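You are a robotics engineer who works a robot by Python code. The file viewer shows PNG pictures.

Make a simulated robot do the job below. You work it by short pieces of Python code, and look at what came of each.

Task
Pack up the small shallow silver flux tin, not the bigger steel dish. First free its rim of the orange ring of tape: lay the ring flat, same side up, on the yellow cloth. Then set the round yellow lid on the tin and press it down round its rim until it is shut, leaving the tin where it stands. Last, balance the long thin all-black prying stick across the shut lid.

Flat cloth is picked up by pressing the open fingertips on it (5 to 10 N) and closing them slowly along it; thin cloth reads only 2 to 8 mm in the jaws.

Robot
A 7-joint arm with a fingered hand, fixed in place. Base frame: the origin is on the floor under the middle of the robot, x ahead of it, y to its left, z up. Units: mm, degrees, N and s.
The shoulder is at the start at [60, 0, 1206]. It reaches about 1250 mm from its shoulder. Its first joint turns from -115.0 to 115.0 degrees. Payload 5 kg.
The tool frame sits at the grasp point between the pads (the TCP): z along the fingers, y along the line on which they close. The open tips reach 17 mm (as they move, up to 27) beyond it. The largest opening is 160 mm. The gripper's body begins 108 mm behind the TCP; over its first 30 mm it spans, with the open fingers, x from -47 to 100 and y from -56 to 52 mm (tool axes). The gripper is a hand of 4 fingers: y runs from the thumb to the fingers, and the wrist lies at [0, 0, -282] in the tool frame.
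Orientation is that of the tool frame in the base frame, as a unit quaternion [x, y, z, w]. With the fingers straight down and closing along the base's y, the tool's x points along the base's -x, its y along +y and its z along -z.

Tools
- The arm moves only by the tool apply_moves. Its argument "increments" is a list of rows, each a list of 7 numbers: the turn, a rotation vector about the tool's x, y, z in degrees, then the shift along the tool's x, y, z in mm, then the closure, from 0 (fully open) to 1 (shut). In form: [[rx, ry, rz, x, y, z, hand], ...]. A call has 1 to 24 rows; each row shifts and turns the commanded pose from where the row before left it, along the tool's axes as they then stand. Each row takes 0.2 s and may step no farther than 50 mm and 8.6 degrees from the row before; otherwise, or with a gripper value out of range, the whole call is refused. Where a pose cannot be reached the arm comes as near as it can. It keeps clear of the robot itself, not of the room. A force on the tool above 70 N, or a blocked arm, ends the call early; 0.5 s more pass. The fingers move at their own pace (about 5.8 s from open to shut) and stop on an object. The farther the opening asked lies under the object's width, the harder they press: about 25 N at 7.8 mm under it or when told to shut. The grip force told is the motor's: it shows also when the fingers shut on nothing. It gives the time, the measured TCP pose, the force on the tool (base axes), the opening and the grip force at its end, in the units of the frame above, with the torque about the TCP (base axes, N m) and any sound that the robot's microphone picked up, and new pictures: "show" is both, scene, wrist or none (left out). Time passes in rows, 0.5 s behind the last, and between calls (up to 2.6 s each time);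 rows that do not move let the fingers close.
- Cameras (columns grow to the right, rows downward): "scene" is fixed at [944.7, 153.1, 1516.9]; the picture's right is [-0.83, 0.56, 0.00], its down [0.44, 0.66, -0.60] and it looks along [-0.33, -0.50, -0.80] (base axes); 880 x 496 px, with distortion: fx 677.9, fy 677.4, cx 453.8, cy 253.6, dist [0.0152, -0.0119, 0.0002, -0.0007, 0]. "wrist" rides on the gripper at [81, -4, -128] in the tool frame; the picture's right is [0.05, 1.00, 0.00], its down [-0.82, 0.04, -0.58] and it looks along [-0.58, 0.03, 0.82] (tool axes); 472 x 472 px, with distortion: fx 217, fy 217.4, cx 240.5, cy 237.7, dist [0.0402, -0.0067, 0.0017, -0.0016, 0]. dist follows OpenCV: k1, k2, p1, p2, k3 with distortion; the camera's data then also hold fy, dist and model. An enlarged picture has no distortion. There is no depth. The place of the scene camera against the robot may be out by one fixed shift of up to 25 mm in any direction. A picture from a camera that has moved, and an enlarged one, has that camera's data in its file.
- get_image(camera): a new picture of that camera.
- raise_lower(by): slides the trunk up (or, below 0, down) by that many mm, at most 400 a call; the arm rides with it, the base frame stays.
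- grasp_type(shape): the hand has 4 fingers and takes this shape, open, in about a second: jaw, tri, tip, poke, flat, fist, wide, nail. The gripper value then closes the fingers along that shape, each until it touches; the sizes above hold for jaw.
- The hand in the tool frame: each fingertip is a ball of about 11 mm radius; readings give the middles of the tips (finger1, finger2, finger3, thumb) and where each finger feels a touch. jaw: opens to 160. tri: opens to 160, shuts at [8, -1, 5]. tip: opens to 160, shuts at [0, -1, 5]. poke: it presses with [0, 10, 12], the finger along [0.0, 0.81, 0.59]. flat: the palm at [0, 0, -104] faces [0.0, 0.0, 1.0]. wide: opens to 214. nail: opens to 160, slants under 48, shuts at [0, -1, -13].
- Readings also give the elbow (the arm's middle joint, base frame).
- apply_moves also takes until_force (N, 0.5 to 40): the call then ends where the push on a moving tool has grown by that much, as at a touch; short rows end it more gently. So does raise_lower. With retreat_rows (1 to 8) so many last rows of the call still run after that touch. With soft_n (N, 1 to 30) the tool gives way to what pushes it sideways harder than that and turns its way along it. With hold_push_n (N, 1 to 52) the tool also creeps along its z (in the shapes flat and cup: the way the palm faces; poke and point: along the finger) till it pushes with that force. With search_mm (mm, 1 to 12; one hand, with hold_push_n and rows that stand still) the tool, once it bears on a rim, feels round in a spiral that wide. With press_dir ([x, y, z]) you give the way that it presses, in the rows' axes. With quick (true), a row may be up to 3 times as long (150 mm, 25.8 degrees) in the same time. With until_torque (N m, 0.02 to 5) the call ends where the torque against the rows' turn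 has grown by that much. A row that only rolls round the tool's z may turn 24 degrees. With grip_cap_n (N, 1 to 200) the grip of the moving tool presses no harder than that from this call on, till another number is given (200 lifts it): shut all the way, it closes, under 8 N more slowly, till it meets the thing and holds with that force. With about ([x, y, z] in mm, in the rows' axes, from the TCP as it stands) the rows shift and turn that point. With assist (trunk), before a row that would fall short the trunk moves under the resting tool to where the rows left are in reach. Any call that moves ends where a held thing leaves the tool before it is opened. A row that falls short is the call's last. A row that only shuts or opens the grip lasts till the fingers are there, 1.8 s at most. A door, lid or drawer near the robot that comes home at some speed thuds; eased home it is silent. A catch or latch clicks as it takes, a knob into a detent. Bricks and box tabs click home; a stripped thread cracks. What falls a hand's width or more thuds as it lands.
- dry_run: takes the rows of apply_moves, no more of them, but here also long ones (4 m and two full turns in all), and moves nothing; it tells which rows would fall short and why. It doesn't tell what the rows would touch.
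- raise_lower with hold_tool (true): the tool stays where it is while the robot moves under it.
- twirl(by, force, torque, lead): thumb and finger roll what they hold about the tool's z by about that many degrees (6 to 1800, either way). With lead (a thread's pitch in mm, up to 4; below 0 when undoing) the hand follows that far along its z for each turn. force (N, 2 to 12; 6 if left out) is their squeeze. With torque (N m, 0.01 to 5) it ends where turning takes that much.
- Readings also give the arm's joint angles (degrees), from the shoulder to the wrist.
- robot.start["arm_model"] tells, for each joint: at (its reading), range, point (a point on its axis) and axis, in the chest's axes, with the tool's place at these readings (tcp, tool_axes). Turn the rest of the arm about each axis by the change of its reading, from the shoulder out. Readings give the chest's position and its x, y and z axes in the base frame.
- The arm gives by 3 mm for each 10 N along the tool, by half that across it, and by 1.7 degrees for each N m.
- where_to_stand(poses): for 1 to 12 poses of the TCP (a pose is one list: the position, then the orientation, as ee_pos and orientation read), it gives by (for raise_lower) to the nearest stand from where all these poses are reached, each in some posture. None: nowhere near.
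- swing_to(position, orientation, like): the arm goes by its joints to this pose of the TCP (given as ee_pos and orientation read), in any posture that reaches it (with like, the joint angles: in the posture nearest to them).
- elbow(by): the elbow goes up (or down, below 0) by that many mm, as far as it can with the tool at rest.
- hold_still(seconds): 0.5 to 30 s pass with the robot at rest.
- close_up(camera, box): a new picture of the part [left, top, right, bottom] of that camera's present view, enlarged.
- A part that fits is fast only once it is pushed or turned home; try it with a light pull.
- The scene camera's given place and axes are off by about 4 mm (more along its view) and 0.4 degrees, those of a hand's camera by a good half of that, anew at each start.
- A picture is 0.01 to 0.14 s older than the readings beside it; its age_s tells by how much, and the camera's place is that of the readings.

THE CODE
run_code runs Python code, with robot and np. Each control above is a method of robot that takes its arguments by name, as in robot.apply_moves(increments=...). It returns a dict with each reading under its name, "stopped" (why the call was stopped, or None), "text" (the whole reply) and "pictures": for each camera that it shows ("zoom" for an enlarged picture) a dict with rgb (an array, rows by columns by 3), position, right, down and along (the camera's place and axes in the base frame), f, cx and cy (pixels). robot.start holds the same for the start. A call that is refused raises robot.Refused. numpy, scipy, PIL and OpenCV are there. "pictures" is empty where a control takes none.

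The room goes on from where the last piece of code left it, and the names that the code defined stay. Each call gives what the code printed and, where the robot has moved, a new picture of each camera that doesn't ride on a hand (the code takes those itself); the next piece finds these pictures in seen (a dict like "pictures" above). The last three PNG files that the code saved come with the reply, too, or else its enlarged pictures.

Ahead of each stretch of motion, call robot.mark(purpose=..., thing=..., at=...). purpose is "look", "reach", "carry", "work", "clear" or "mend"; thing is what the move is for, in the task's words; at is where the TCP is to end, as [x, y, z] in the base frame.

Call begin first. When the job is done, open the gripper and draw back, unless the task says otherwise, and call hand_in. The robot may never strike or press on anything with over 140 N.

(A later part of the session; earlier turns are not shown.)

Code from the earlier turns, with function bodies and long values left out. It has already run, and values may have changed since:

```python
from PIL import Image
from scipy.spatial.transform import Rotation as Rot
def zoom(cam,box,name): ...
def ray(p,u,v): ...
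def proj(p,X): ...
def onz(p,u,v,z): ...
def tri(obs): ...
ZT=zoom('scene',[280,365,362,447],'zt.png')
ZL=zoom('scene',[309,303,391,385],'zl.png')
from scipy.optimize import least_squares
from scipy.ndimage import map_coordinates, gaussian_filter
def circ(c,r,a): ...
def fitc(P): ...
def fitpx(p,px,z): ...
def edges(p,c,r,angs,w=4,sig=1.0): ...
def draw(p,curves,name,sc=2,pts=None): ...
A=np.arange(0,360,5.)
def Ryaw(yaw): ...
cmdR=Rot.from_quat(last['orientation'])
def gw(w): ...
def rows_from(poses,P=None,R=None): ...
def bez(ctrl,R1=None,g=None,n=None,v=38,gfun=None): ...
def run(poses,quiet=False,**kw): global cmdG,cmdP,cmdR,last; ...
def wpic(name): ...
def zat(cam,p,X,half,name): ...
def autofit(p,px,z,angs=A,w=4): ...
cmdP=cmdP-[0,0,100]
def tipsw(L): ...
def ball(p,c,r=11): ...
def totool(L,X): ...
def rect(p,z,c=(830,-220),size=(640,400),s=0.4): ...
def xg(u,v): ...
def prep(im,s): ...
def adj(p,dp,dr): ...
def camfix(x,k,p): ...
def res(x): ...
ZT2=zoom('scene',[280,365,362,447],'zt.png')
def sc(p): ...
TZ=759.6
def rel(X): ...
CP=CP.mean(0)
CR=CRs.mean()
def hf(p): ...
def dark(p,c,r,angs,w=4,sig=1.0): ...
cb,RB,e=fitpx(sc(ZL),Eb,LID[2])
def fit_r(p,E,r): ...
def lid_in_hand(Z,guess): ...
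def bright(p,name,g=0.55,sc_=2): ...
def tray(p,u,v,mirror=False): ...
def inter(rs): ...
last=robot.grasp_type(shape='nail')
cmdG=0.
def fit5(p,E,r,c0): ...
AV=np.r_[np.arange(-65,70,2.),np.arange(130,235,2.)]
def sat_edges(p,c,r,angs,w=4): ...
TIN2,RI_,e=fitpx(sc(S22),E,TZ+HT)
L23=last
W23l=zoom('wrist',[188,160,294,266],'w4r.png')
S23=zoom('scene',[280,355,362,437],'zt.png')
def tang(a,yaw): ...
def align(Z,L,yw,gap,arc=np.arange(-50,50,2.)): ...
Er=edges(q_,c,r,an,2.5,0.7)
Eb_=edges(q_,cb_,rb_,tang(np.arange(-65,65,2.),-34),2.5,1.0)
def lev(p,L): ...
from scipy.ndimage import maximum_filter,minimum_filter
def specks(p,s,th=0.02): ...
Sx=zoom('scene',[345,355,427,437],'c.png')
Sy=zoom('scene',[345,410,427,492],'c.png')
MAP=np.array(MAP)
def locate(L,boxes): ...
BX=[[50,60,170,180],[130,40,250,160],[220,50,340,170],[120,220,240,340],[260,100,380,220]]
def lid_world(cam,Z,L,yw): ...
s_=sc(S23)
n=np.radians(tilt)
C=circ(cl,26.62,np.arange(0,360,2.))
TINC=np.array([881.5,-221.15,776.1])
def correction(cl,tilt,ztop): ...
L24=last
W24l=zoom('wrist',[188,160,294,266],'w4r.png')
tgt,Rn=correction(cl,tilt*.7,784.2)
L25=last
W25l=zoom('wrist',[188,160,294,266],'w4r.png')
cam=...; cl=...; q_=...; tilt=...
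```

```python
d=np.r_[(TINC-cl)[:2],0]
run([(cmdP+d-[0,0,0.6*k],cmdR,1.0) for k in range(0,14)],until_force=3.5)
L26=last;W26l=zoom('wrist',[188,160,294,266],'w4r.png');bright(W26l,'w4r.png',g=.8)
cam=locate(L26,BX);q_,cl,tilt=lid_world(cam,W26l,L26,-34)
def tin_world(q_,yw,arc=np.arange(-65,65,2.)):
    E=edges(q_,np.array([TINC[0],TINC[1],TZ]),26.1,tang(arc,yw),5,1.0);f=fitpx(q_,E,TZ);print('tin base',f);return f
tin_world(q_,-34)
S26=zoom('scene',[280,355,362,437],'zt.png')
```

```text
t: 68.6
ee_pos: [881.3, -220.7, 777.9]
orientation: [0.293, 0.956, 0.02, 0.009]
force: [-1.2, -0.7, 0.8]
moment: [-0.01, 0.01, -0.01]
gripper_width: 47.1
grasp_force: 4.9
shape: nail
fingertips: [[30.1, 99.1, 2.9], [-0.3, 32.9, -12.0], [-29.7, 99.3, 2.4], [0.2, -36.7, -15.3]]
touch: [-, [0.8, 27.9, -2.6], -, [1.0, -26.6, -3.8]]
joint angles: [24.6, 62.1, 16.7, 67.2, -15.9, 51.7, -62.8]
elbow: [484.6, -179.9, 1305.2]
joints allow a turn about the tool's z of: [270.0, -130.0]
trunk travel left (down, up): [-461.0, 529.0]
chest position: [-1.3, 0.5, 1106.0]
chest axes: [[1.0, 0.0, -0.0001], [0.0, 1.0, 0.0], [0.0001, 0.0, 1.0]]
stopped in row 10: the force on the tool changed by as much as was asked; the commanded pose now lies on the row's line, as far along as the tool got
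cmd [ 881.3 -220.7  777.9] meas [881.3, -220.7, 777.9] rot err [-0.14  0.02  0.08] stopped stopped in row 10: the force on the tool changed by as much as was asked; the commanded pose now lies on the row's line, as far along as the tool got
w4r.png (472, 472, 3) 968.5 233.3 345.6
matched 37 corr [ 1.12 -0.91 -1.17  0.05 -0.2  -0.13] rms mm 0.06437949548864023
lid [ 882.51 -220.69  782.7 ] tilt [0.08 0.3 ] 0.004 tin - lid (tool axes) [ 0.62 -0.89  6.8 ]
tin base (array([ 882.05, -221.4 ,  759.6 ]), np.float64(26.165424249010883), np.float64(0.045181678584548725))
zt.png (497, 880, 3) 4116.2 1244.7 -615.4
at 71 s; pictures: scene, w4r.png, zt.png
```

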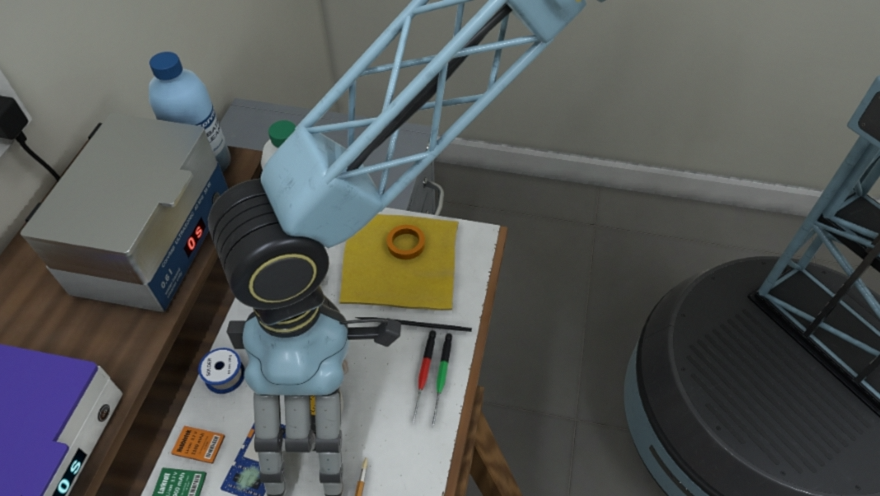

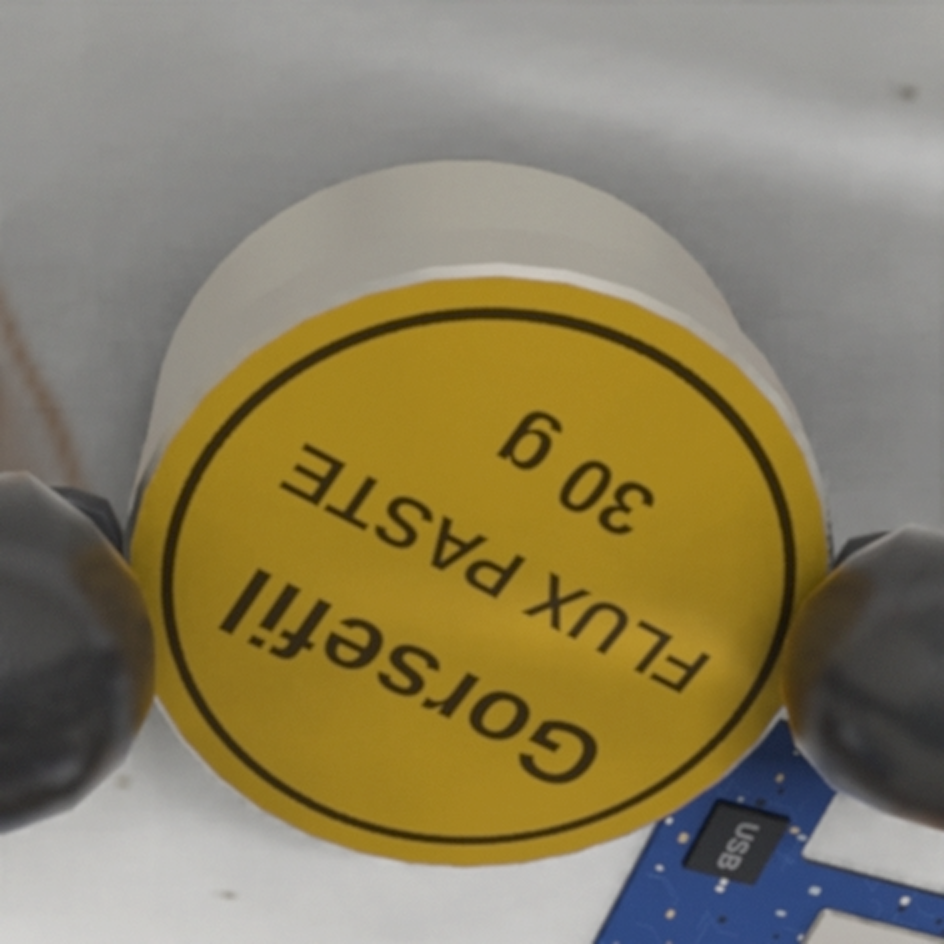

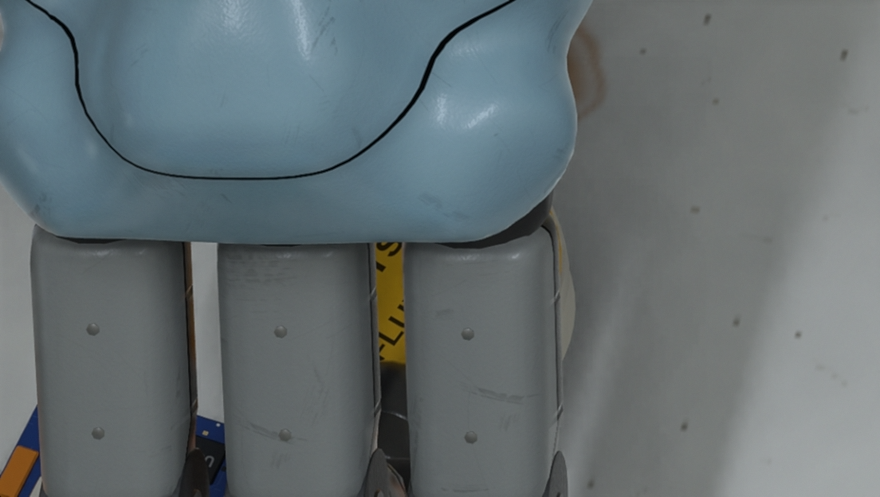

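```python
TINC=np.array([882.05,-221.28,776.1])
d=np.r_[(TINC-cl)[:2],0]
run([(cmdP+d*.5+[0,0,.3],cmdR,1.0),(cmdP+d+[0,0,.3],cmdR,1.0),(cmdP+d+[0,0,.3],cmdR,1.0)])
def check(name='w4r.png',yw=-34):
    global cam,q_,cl,tilt,TINC,Zc
    Zc=robot.close_up(camera='wrist',box=[188,160,294,266])['pictures']['zoom'];bright(Zc,name,g=.8)
    cam=locate(last,BX);q_,cl,tilt=lid_world(cam,Zc,last,yw)
    f=tin_world(q_,yw);TINC=np.array([f[0][0],f[0][1]+.1,776.1]);print('offset lid-tin',(cl-TINC)[:2],'top over table',cl[2]-TZ)
check()
```

```text
t: 72.1
ee_pos: [881.3, -220.8, 778.3]
orientation: [0.293, 0.956, 0.02, 0.009]
force: [-0.3, 0.8, -0.2]
moment: [0.0, -0.03, -0.01]
gripper_width: 47.5
grasp_force: 4.9
shape: nail
fingertips: [[30.0, 99.5, 1.7], [0.2, 33.0, -12.5], [-30.0, 100.3, 1.5], [0.6, -37.1, -14.5]]
touch: [-, [1.7, 26.6, -2.8], -, [1.1, -27.5, -2.7]]
joint angles: [24.7, 62.0, 16.7, 67.6, -15.9, 51.6, -62.8]
elbow: [481.9, -178.9, 1303.4]
joints allow a turn about the tool's z of: [270.0, -130.0]
trunk travel left (down, up): [-461.0, 529.0]
chest position: [-1.2, 0.4, 1106.0]
chest axes: [[1.0, 0.0, -0.0002], [0.0, 1.0, 0.0001], [0.0002, -0.0001, 1.0]]
cmd [ 880.84 -221.29  778.2 ] meas [881.3, -220.8, 778.3] rot err [-0.14  0.02  0.08] stopped None
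matched 37 corr [ 0.06 -0.95 -1.66  0.01 -0.06 -0.14] rms mm 0.057462514577425454
lid [ 880.44 -221.58  782.58] tilt [-0.86 -0.84] 0.049 tin - lid (tool axes) [-0.6   1.    6.68]
tin base (array([ 880.65, -221.06,  759.6 ]), np.float64(25.362887649964552), np.float64(0.2311803332946713))
offset lid-tin [-0.21 -0.62] top over table 22.98049023832209
at 72 s; pictures: scene, w4r.png
```

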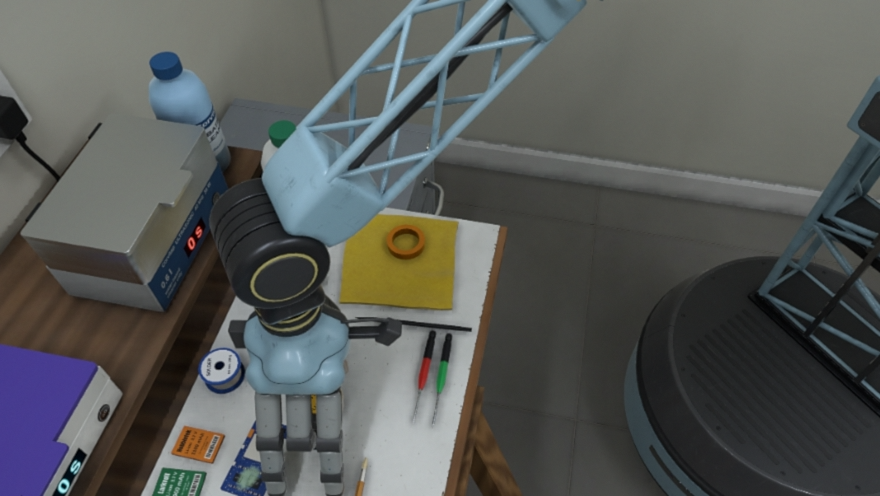

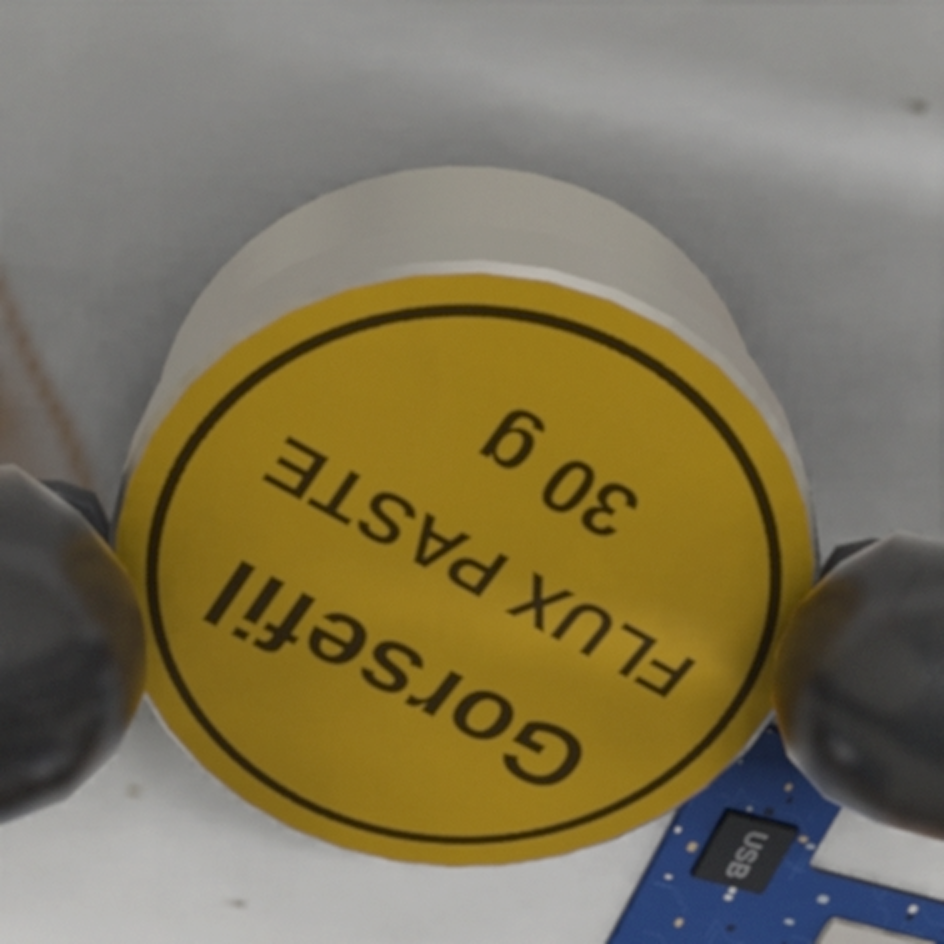

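```python
def lid_world(cam,Z,L,yw,g=None,av=AV):
    q_=cam(Z)
    if g is None: g=q_['position']-lev(Z,L)['position']+Ryaw(yw).apply([.7,0,-2.4])
    for w in (8,6,4,3):
        E=dark(q_,g,RB,tang(av,yw),w);g,tilt,e=fit5(q_,E,RB,g)
    print('lid',g,'tilt',tilt,round(e,3));return q_,g,tilt
def tin_world(q_,yw,arc=np.arange(-65,65,2.)):
    c=np.array([TINC[0],TINC[1],TZ])
    for w in (10,5,3):
        E=edges(q_,c,26.1,tang(arc,yw),w,1.0);P=np.array([onz(q_,u,v,TZ) for u,v in E])
        s=least_squares(lambda x:np.linalg.norm(P[:,:2]-x,axis=1)-26.1,c[:2],loss='soft_l1',f_scale=.05);c=np.r_[s.x,TZ]
    f=(c,fitpx(q_,E,TZ)[1],np.median(abs(s.fun)));print('tin base',f);return f
check()
```

```text
matched 36 corr [ 0.05 -0.95 -1.67  0.01 -0.07 -0.14] rms mm 0.05170579818384846
lid [ 880.4  -221.98  782.31] tilt [-1.66 -1.8 ] 0.004
tin base (array([ 880.93, -221.81,  759.6 ]), np.float64(26.08609793077971), np.float64(0.015855290549584566))
offset lid-tin [-0.53 -0.26] top over table 22.705539486505018
at 72 s; pictures: w4r.png
```

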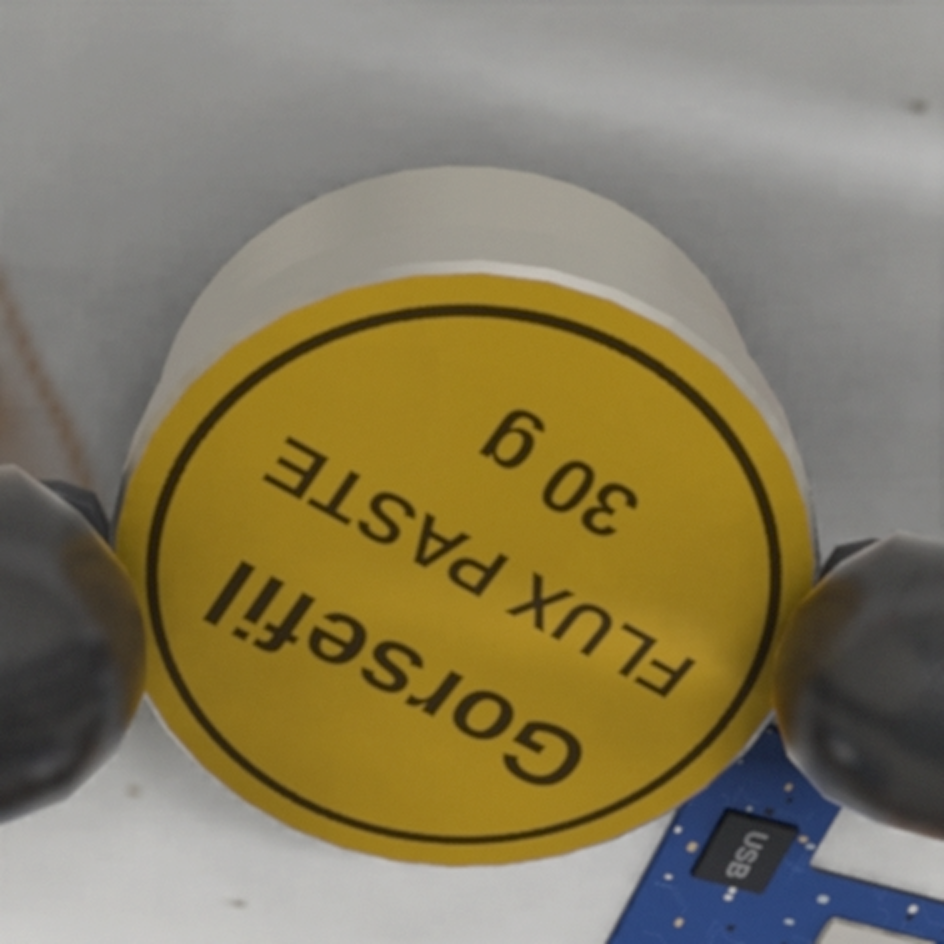

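```python
robot.mark(purpose='carry',thing='round yellow lid',at=[float(cmdP[0]),float(cmdP[1]),775])
Rn=cmdR*Rot.from_rotvec([0.8,0,0],degrees=True)
ps=[(cmdP-[0,0,0.7*k],cmdR*Rot.from_rotvec([0.27*min(k,3)*0,0,0],degrees=True),1.0) for k in range(1,12)]
run(ps,until_force=5)
check()
```

```text
t: 74.9
ee_pos: [881.5, -220.9, 773.3]
orientation: [0.293, 0.956, 0.02, 0.009]
force: [0.1, -0.1, 2.1]
moment: [-0.06, -0.02, 0.01]
gripper_width: 47.5
grasp_force: 5.3
shape: nail
fingertips: [[30.0, 99.5, 1.7], [0.7, 33.5, -12.0], [-30.0, 100.3, 1.5], [-0.3, -36.3, -13.8]]
touch: [-, [1.4, 27.3, -3.1], -, [1.3, -27.8, -2.9]]
joint angles: [24.5, 62.5, 16.6, 67.1, -15.9, 51.5, -62.9]
elbow: [483.8, -180.0, 1300.1]
joints allow a turn about the tool's z of: [270.0, -130.0]
trunk travel left (down, up): [-461.0, 529.0]
chest position: [-1.3, 0.5, 1106.0]
chest axes: [[1.0, 0.0, -0.0001], [0.0, 1.0, 0.0], [0.0001, 0.0, 1.0]]
stopped in row 11: the force on the tool changed by as much as was asked; the commanded pose now lies on the row's line, as far along as the tool got
cmd [ 881.5 -220.9  773.3] meas [881.5, -220.9, 773.3] rot err [-0.14  0.02  0.08] stopped stopped in row 11: the force on the tool changed by as much as was asked; the commanded pose now lies on the row's line, as far along as the tool got
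matched 35 corr [ 1.18 -1.06 -0.87  0.05 -0.11 -0.13] rms mm 0.06673504437378744
lid [ 882.05 -221.72  778.3 ] tilt [-0.73 -1.38] 0.004
tin base (array([ 882.  , -221.67,  759.6 ]), np.float64(26.213097769184653), np.float64(0.01578463922460216))
offset lid-tin [ 0.06 -0.16] top over table 18.701725181752977
at 75 s; pictures: scene, w4r.png
```

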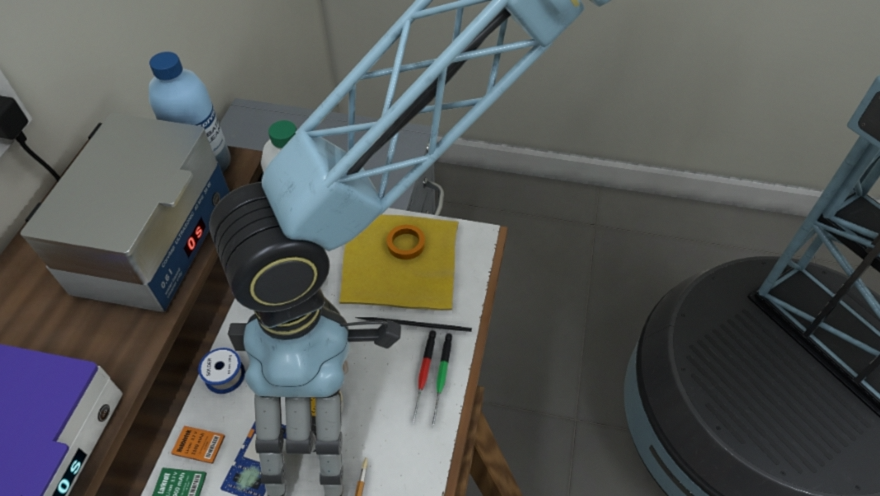

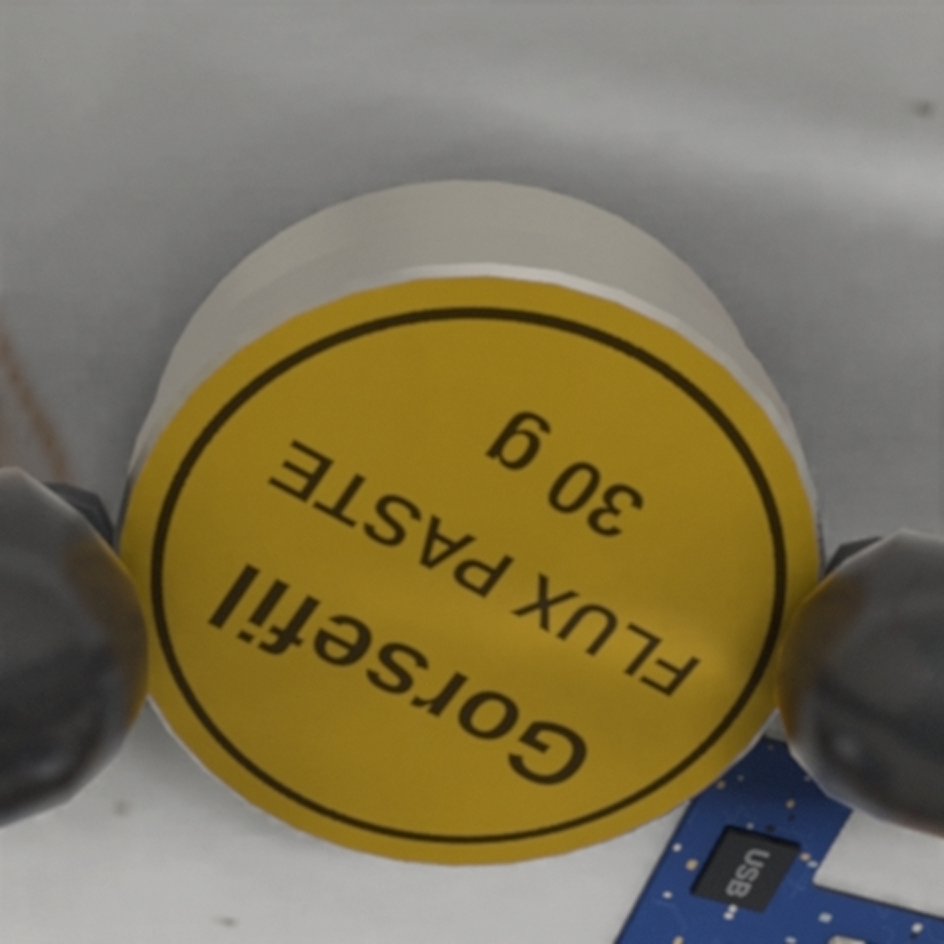

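```python
robot.mark(purpose='clear',thing='round yellow lid',at=[float(cmdP[0]),float(cmdP[1]),815])
g=gw(54)
run([(cmdP,cmdR,g)]*4)
RQ=Ryaw(-34)
if last['gripper_width']>51:
    run(bez([cmdP+[0,0,42]],RQ,n=6))
    Zc=zoom('wrist',[188,135,294,241],'w4r.png');cam=locate(last,BX)
    q_,cl,tilt=lid_world(cam,Zc,last,-34,g=cl,av=A);tin_world(q_,-34);print(cl[2]-TZ)
    S=zoom('scene',[280,355,362,437],'zt.png')
```

```text
t: 76.9
ee_pos: [882.1, -221.3, 771.5]
orientation: [0.293, 0.956, 0.02, 0.009]
force: [-0.2, 0.1, -0.8]
mean force: [-0.11, -0.26, 0.57]
moment: [0.03, 0.0, 0.02]
gripper_width: 52.4
grasp_force: 0.0
shape: nail
fingertips: [[30.0, 99.5, 1.7], [-0.7, 35.9, -8.5], [-30.0, 100.3, 1.5], [0.3, -40.0, -8.8]]
joint angles: [24.6, 62.4, 16.6, 67.3, -15.9, 51.3, -62.9]
elbow: [485.4, -179.4, 1301.7]
joints allow a turn about the tool's z of: [270.0, -130.0]
trunk travel left (down, up): [-461.0, 529.0]
chest position: [-1.3, 0.4, 1106.0]
chest axes: [[1.0, 0.0, -0.0001], [0.0, 1.0, 0.0], [0.0001, 0.0, 1.0]]
cmd [ 881.5 -220.9  773.3] meas [882.1, -221.3, 771.5] rot err [-0.14  0.02  0.08] stopped None
t: 78.4
ee_pos: [882.6, -220.1, 815.7]
orientation: [0.293, 0.956, -0.001, 0.0]
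force: [0.4, 0.3, -0.8]
moment: [-0.02, 0.03, 0.01]
gripper_width: 54.0
grasp_force: 0.1
shape: nail
fingertips: [[30.4, 124.2, -15.1], [0.7, 36.4, -6.9], [-30.3, 124.2, -15.6], [0.3, -40.0, -8.8]]
joint angles: [23.1, 59.8, 15.6, 66.4, -16.4, 55.8, -61.8]
elbow: [482.6, -166.9, 1319.4]
joints allow a turn about the tool's z of: [270.0, -130.0]
trunk travel left (down, up): [-461.0, 529.0]
chest position: [-1.2, 0.6, 1106.0]
chest axes: [[1.0, 0.0, -0.0002], [0.0, 1.0, -0.0001], [0.0002, 0.0001, 1.0]]
cmd [ 881.5 -220.9  815.3] meas [882.6, -220.1, 815.7] rot err [ 0.11 -0.03  0.08] stopped None
w4r.png (472, 472, 3) 968.5 233.3 456.0
matched 39 corr [-0.4  -0.64 -1.27 -0.03 -0.12 -0.07] rms mm 0.04583410126215186
lid [ 882.04 -221.48  778.03] tilt [-0.06  0.1 ] 0.004
tin base (array([ 882.04, -221.55,  759.6 ]), np.float64(26.219493143521984), np.float64(0.016731670663769904))
18.427975831151116
zt.png (497, 880, 3) 4116.2 1244.7 -615.4
at 78 s; pictures: scene, w4r.png, zt.png
```

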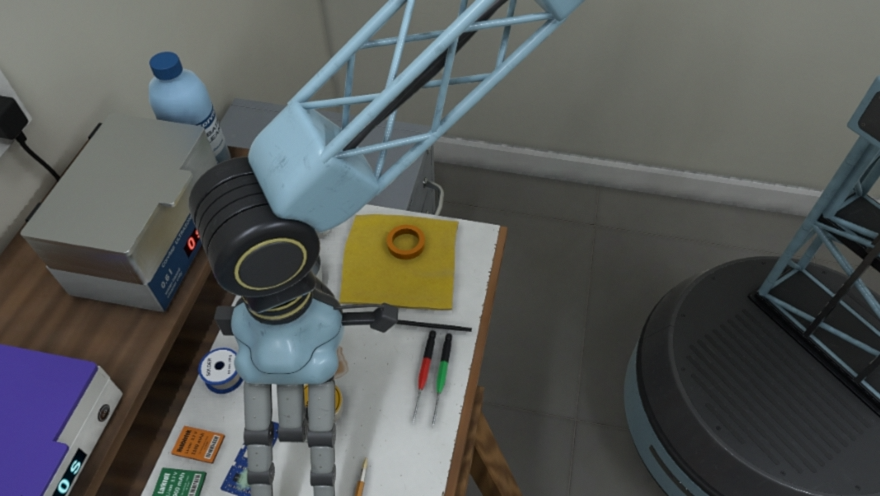

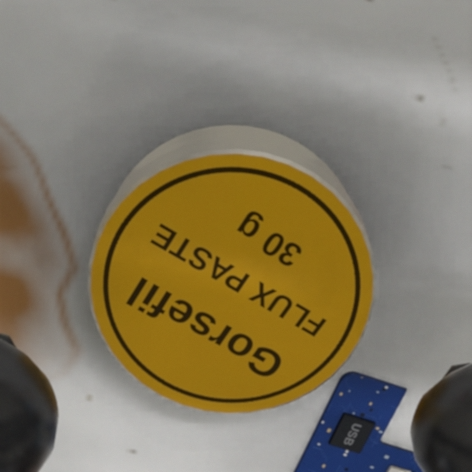

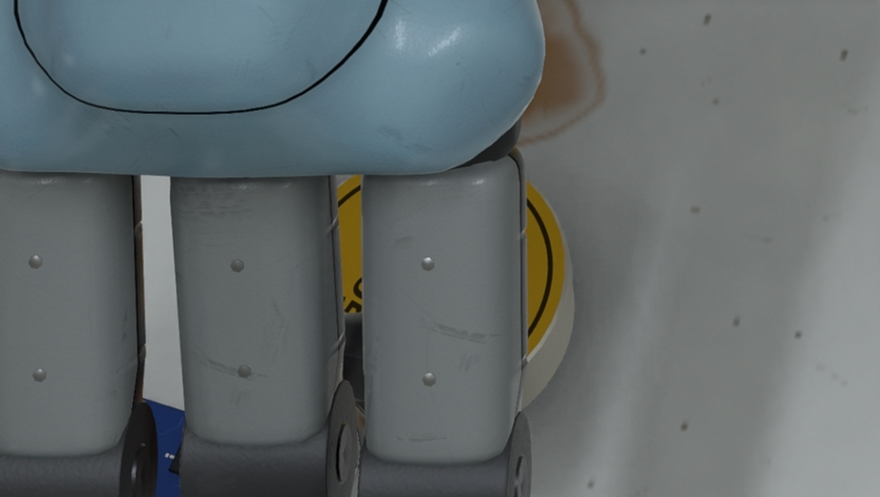

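```python
LC=cl.copy()
def rimpt(a,z,r=19.5): return np.r_[LC[:2],z]+RQ.apply([r*np.cos(np.radians(a)),r*np.sin(np.radians(a))+0.5,0])
tgt=rimpt(180,808)
robot.mark(purpose='reach',thing='rim of the round yellow lid',at=[float(v) for v in rimpt(180,778)])
run(bez([tgt+[0,0,7],tgt],g=1.0,n=12),grip_cap_n=15)
W28=wpic('w4.png');L28=last
S=zoom('scene',[230,320,400,470],'zt.png')
```

```text
t: 83.2
ee_pos: [898.2, -233.6, 808.2]
orientation: [0.293, 0.956, -0.001, 0.0]
force: [0.3, 0.1, -0.8]
moment: [0.01, -0.01, 0.0]
gripper_width: 0.0
grasp_force: 3.7
shape: nail
fingertips: [[30.6, 109.9, -4.1], [-0.2, 7.2, -11.9], [-30.8, 111.5, -3.7], [0.4, -13.3, -13.4]]
joint angles: [23.1, 62.7, 15.5, 61.2, -16.4, 58.0, -62.9]
elbow: [488.7, -171.0, 1299.5]
joints allow a turn about the tool's z of: [270.0, -120.0]
trunk travel left (down, up): [-461.0, 529.0]
chest position: [-1.3, 0.5, 1106.0]
chest axes: [[1.0, 0.0, 0.0], [0.0, 1.0, 0.0], [0.0, 0.0, 1.0]]
cmd [ 898.48 -231.97  808.  ] meas [898.2, -233.6, 808.2] rot err [ 0.11 -0.03  0.08] stopped None
zt.png (497, 880, 3) 2250.1 899.5 -220.1
at 83 s; pictures: scene, w4.png, zt.png
```

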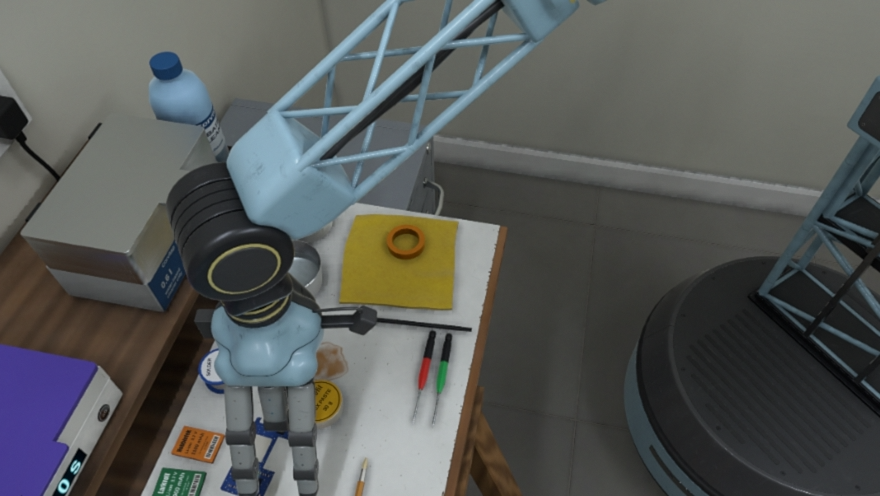

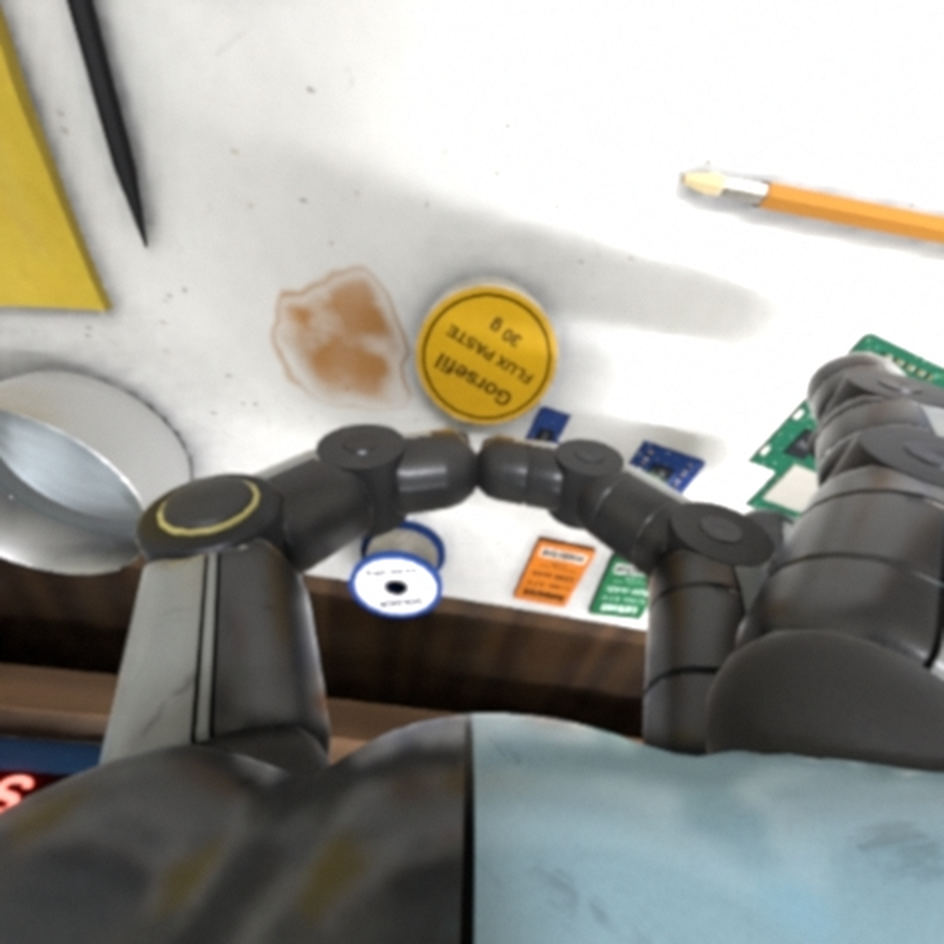

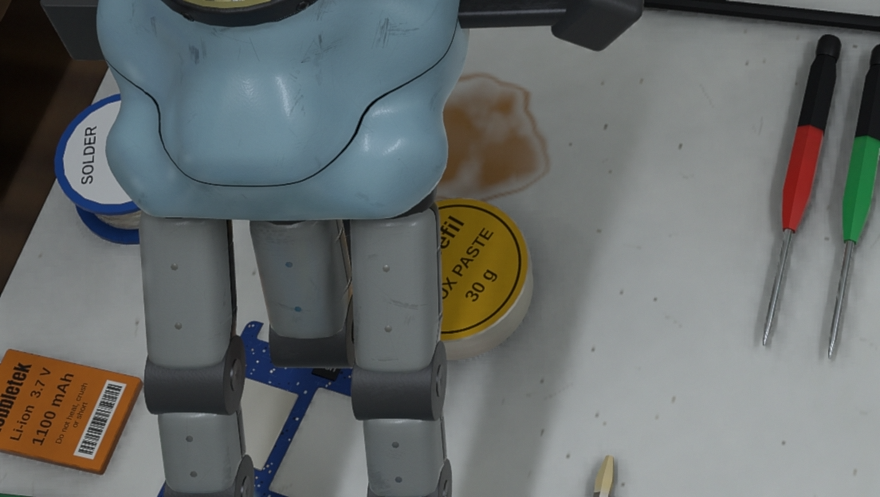

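```python
def rimpt(a,z,r=19.5): return np.r_[LC[:2],z]+RQ.apply([r*np.cos(np.radians(a)),r*np.sin(np.radians(a))+1.5,0])
robot.mark(purpose='work',thing='rim of the round yellow lid',at=[float(v) for v in rimpt(180,776)])
g=gw(3.2)
run(bez([rimpt(180,783)],g=g,n=6),grip_cap_n=5)
run([(cmdP-[0,0,1.2*k],cmdR,g) for k in range(1,21)],until_force=20)
W29=wpic('w4.png');L29=last
Zc=zoom('wrist',[188,150,294,256],'w4r.png');cam=locate(last,BX)
q_,cl,tilt=lid_world(cam,Zc,last,-34,g=LC,av=np.arange(-110,110,2.));tin_world(q_,-34);print(cl[2]-TZ)
S=zoom('scene',[280,355,362,437],'zt.png')
```

```text
t: 84.9
ee_pos: [898.8, -231.3, 784.4]
orientation: [0.293, 0.956, -0.001, 0.0]
force: [0.7, -0.1, -0.5]
moment: [0.01, 0.0, 0.01]
gripper_width: 3.3
grasp_force: 0.2
shape: nail
fingertips: [[30.2, 124.2, -14.3], [0.3, 12.9, -12.8], [-30.5, 125.7, -14.6], [0.1, -14.1, -13.6]]
joint angles: [22.8, 64.4, 15.2, 60.9, -16.6, 56.6, -62.7]
elbow: [496.9, -168.7, 1280.1]
joints allow a turn about the tool's z of: [270.0, -120.0]
trunk travel left (down, up): [-461.0, 529.0]
chest position: [-1.3, 0.5, 1106.0]
chest axes: [[1.0, 0.0, -0.0001], [0.0, 1.0, 0.0], [0.0001, 0.0, 1.0]]
cmd [ 899.04 -231.14  783.  ] meas [898.8, -231.3, 784.4] rot err [ 0.11 -0.03  0.08] stopped None
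t: 88.7
ee_pos: [899.9, -231.8, 775.5]
orientation: [0.293, 0.956, -0.001, 0.0]
force: [0.4, 0.6, 6.1]
moment: [-0.02, 0.05, 0.03]
gripper_width: 2.0
grasp_force: 0.1
shape: nail
fingertips: [[30.2, 124.2, -14.3], [-0.2, 11.6, -11.2], [-30.5, 125.7, -14.6], [-0.1, -14.0, -12.9]]
touch: [-, [2.8, 7.6, -1.4], -, [8.1, -5.1, -0.8]]
joint angles: [22.7, 65.0, 15.1, 60.6, -16.6, 56.3, -62.8]
elbow: [498.0, -173.8, 1277.5]
joints allow a turn about the tool's z of: [270.0, -120.0]
trunk travel left (down, up): [-462.0, 528.0]
chest position: [-1.5, 0.5, 1105.9]
chest axes: [[1.0, 0.0001, 0.0002], [-0.0001, 1.0, 0.0], [-0.0002, 0.0, 1.0]]
stopped in row 17: the force on the tool changed by as much as was asked; the commanded pose now lies on the row's line, as far along as the tool got
cmd [ 899.9 -231.8  775.5] meas [899.9, -231.8, 775.5] rot err [ 0.11 -0.03  0.08] stopped stopped in row 17: the force on the tool changed by as much as was asked; the commanded pose now lies on the row's line, as far along as the tool got
w4r.png (472, 472, 3) 969.2 233.4 389.7
matched 28 corr [ 0.58 -0.88  0.18  0.01 -0.1  -0.09] rms mm 0.06364348011995045
lid [ 882.38 -221.65  778.05] tilt [ 2.27 -2.4 ] 0.008
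tin base (array([ 882.21, -221.43,  759.6 ]), np.float64(26.19559603781319), np.float64(0.052591965983765476))
18.45019461034383
zt.png (497, 880, 3) 4116.2 1244.7 -615.4
at 89 s; pictures: scene, w4.png, w4r.png, zt.png
```

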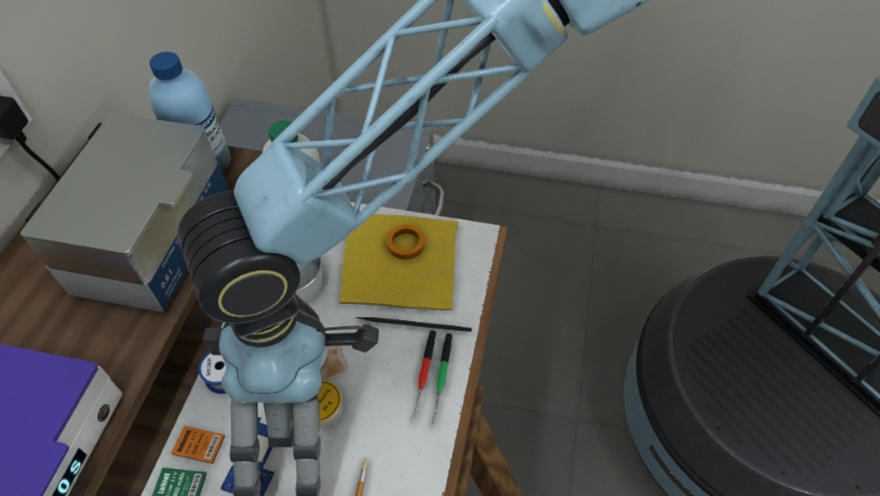

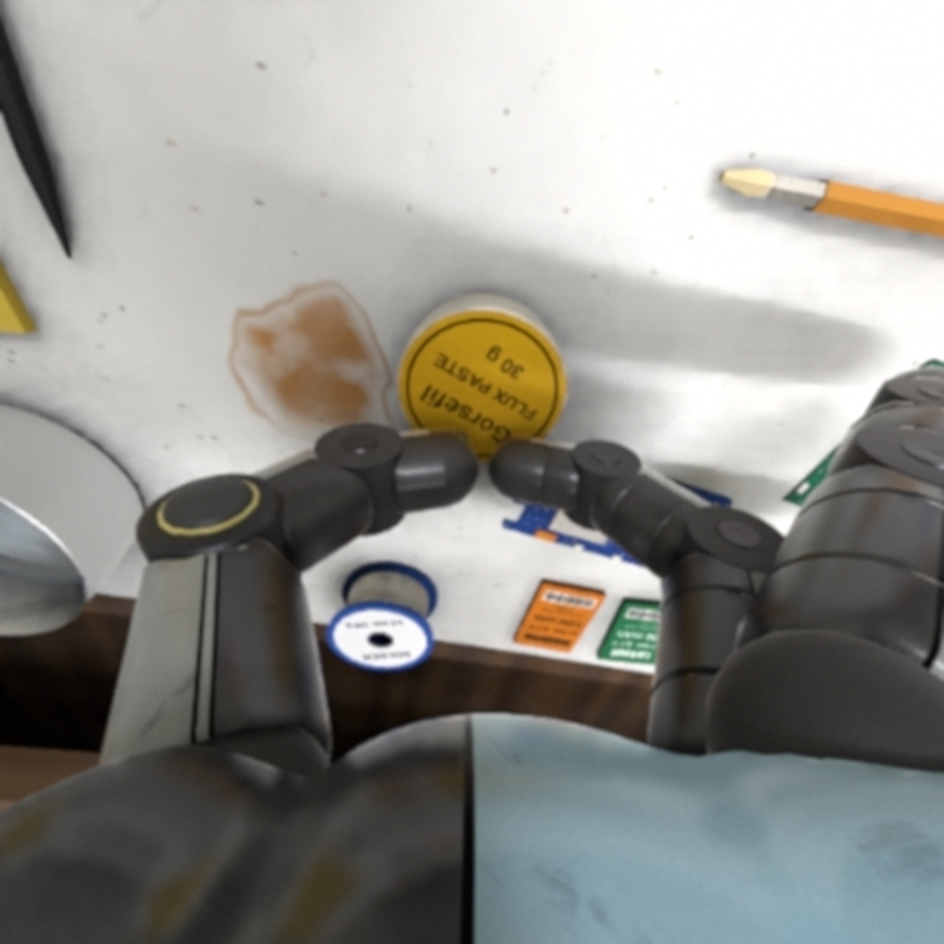

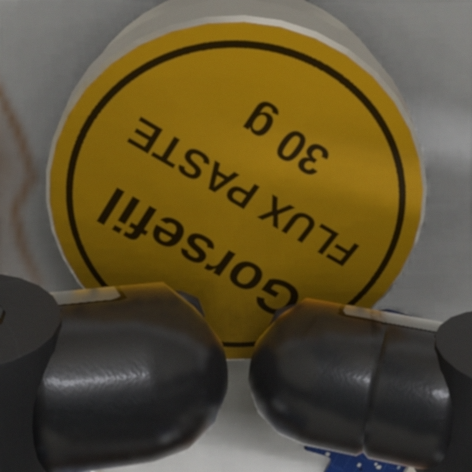

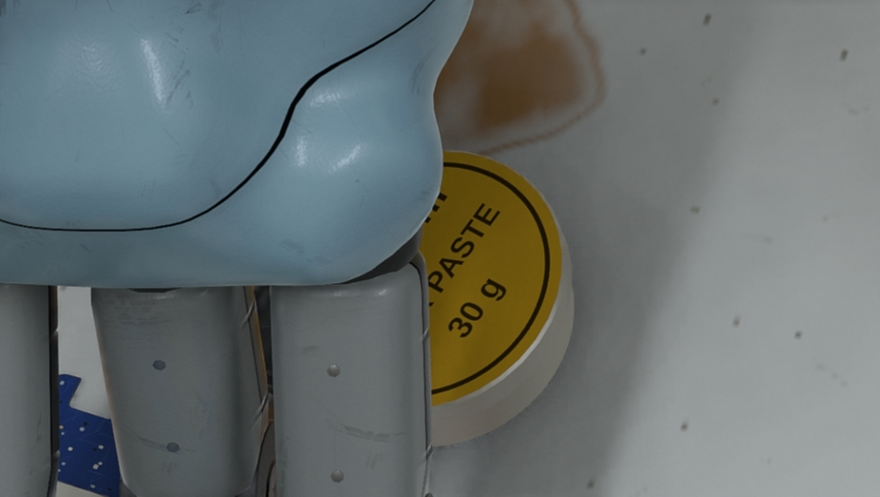

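```python
def rimpt(a,z,rx=22,ry=19): return np.r_[LC[:2],z]+RQ.apply([rx*np.cos(np.radians(a)),ry*np.sin(np.radians(a))-0.5,0])
def lidnow(name='w4r.png'):
    global cl,tilt,q_,cam
    Wn=robot.get_image(camera='wrist')['pictures']['wrist'];u,v=proj(Wn,LC-[0,0,6])[0]
    Z=robot.close_up(camera='wrist',box=[int(u-53),int(v-53),int(u+53),int(v+53)])['pictures']['zoom'];Image.fromarray(Z['rgb']).save(name)
    cam=locate(last,BX);q_=cam(Z);g=cl.copy();an=np.arange(0,360,2.)
    im=Z['rgb'].astype(float);yel=((im[...,0]-im[...,2])>0.55*im[...,0])&(im[...,0]>70)
    def ok(r):
        P=np.clip(np.round(proj(q_,circ(g,r,an))).astype(int),0,471);return yel[P[:,1],P[:,0]]
    m=ok(RB-1.8)&ok(RB+1.4);m=m&np.roll(m,2)&np.roll(m,-2);an=an[m]
    for w in (8,6,5):
        E=dark(q_,g,RB,an,w);g,tilt,e=fit5(q_,E,RB,g)
    cl=g;t=RQ.inv().apply(np.r_[tilt,0])[:2]
    hs={a:round(float(cl[2]-TZ-26*np.radians(t)@[np.cos(np.radians(a)),np.sin(np.radians(a))]),2) for a in range(0,360,60)}
    print('lid',cl,'tilt(tool)',t,'n',len(an),'e',round(e,3),'top',round(cl[2]-TZ,2),hs)
def hop(a):
    global cmdP
    tgt=rimpt(a,784)
    robot.mark(purpose='work',thing='rim of the round yellow lid',at=[float(v) for v in rimpt(a,776)])
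    up=np.r_[cmdP[:2],790]
    run(bez([up,up,tgt+[0,0,5],tgt],n=5),quiet=True)
cmdP=cmdP-[0,0,2]
hop(120);lidnow()
```

```text
cmd [ 900.08 -214.41  784.  ] meas [898.6, -214.6, 784.5] rot err [ 0.11 -0.03  0.08] stopped None
matched 41 corr [ 0.4   0.46 -0.64 -0.05 -0.09 -0.09] rms mm 0.05926212300294405
lid [ 881.68 -221.21  778.05] tilt(tool) [ 0.09 -0.05] n 109 e 0.005 top 18.45 {0: 18.4, 60: 18.44, 120: 18.49, 180: 18.49, 240: 18.45, 300: 18.4}
at 90 s; pictures: scene, w4r.png
```

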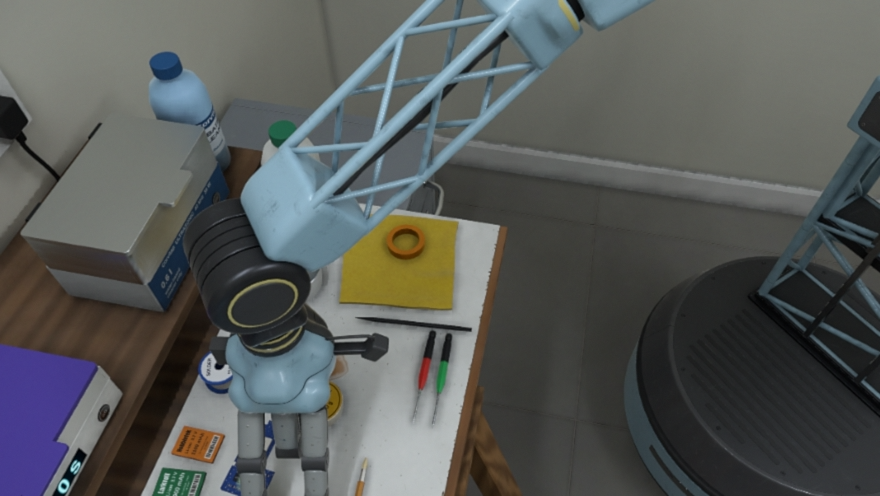

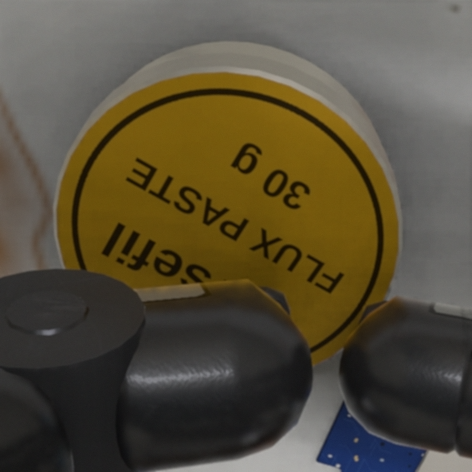

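```python
def press(a,zend,**kw):
    P=cmdP.copy();zs=np.r_[780,777,np.arange(774.5,zend,-2.5),zend,zend,zend,zend]
    return run([(np.r_[P[:2],z],cmdR,cmdG) for z in zs],**kw)
press(120,761.5)
lidnow()
S=zoom('scene',[280,355,362,437],'zt.png')
```

```text
t: 92.7
ee_pos: [898.9, -214.8, 770.3]
orientation: [0.293, 0.956, -0.001, 0.003]
force: [0.6, 0.4, 17.8]
mean force: [0.11, 0.22, 18.57]
moment: [-0.13, -0.01, 0.01]
gripper_width: 5.5
grasp_force: 5.1
shape: nail
fingertips: [[30.6, 106.6, -0.9], [0.0, 9.1, -14.6], [-30.7, 102.2, 1.1], [-0.2, -11.9, -17.9]]
touch: [-, [0.9, 4.6, -7.3], [-30.2, 101.8, 10.6], [-0.3, -11.7, -6.7]]
joint angles: [21.5, 64.8, 14.8, 61.9, -16.6, 55.0, -61.4]
elbow: [502.3, -162.7, 1280.4]
joints allow a turn about the tool's z of: [270.0, -130.0]
trunk travel left (down, up): [-462.0, 528.0]
chest position: [-0.6, -0.5, 1106.4]
chest axes: [[1.0, 0.0001, 0.0009], [-0.0001, 1.0, -0.0003], [-0.0009, 0.0003, 1.0]]
heard: snap
cmd [ 900.08 -214.41  761.5 ] meas [898.9, -214.8, 770.3] rot err [ 0.01 -0.36  0.08] stopped None
matched 35 corr [ 1.28 -0.13 -0.5   0.1  -0.1  -0.12] rms mm 0.0629200755258663
lid [ 882.15 -221.35  776.75] tilt(tool) [-0.55  0.33] n 92 e 0.005 top 17.15 {0: 17.4, 60: 17.14, 120: 16.9, 180: 16.9, 240: 17.15, 300: 17.4}
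zt.png (497, 880, 3) 4116.2 1244.7 -615.4
at 93 s; pictures: scene, w4r.png, zt.png
```

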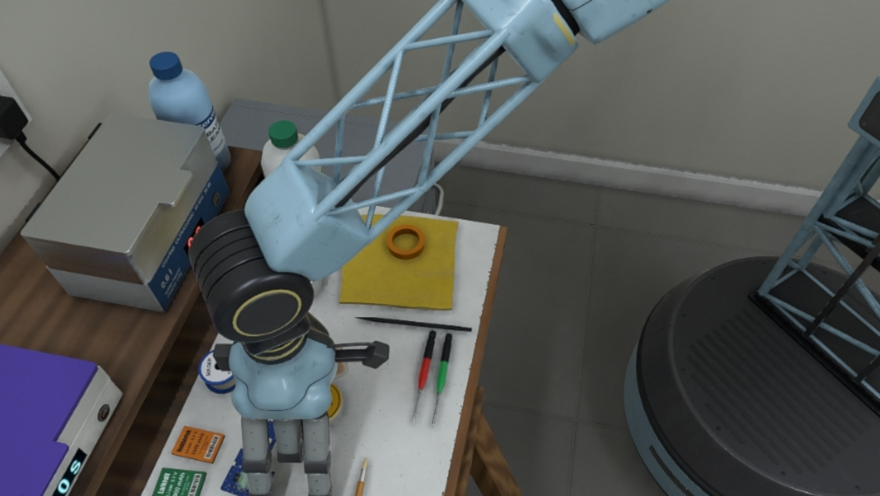

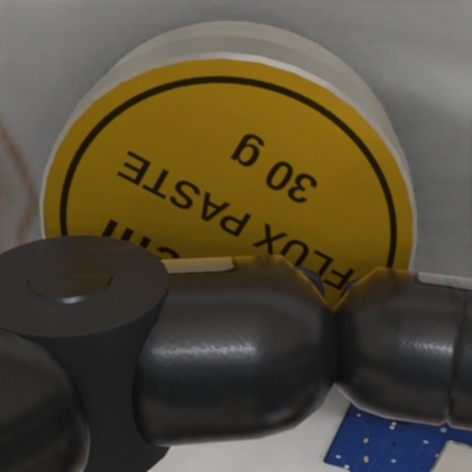

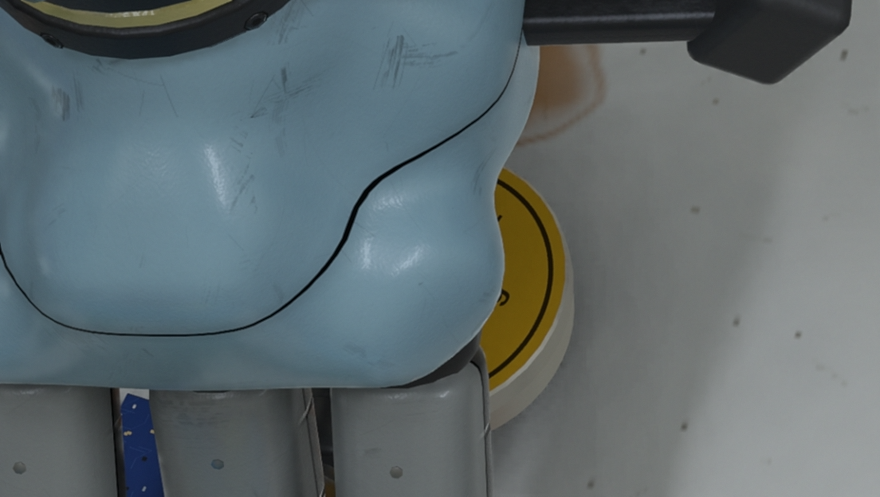

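```python
def hop(a):
    tgt=rimpt(a,784)
    robot.mark(purpose='work',thing='rim of the round yellow lid',at=[float(v) for v in rimpt(a,771)])
    P=cmdP.copy()
    ps=[np.r_[P[:2],z] for z in (770,779,785)]+[np.r_[P[:2]+(tgt-P)[:2]*f,z] for f,z in ((.25,788),(.75,787.5),(1,784))]
    run([(p,cmdR,cmdG) for p in ps],grip_cap_n=1)
hop(45);lidnow()
S=zoom('scene',[200,375,380,495],'zt.png')
```

```text
t: 94.1
ee_pos: [893.9, -212.6, 788.5]
orientation: [0.293, 0.956, -0.002, 0.001]
force: [-0.1, -0.4, 0.1]
moment: [0.0, 0.01, -0.02]
gripper_width: 3.5
grasp_force: 0.1
shape: nail
fingertips: [[30.4, 124.2, -14.3], [0.6, 12.4, -11.5], [-30.2, 122.4, -13.7], [0.2, -13.8, -14.6]]
joint angles: [21.8, 62.8, 15.0, 63.8, -16.4, 55.3, -61.3]
elbow: [494.4, -162.1, 1296.8]
joints allow a turn about the tool's z of: [270.0, -130.0]
trunk travel left (down, up): [-461.0, 529.0]
chest position: [-0.1, 0.0, 1106.3]
chest axes: [[1.0, 0.0, 0.0001], [0.0, 1.0, 0.0], [-0.0001, 0.0, 1.0]]
stopped in row 4: the held thing left the tool; the commanded pose is now the measured one
cmd [ 893.9 -212.6  788.5] meas [893.9, -212.6, 788.5] rot err [ 0.19 -0.18  0.08] stopped stopped in row 4: the held thing left the tool; the commanded pose is now the measured one
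matched 42 corr [ 0.55  0.26 -1.48  0.07 -0.06 -0.09] rms mm 0.051025899209807817
lid [ 882.01 -221.28  776.8 ] tilt(tool) [0.05 0.02] n 97 e 0.004 top 17.2 {0: 17.17, 60: 17.18, 120: 17.2, 180: 17.22, 240: 17.22, 300: 17.19}
zt.png (497, 880, 3) 2811.9 1117.3 -502.6
at 94 s; pictures: scene, w4r.png, zt.png
```

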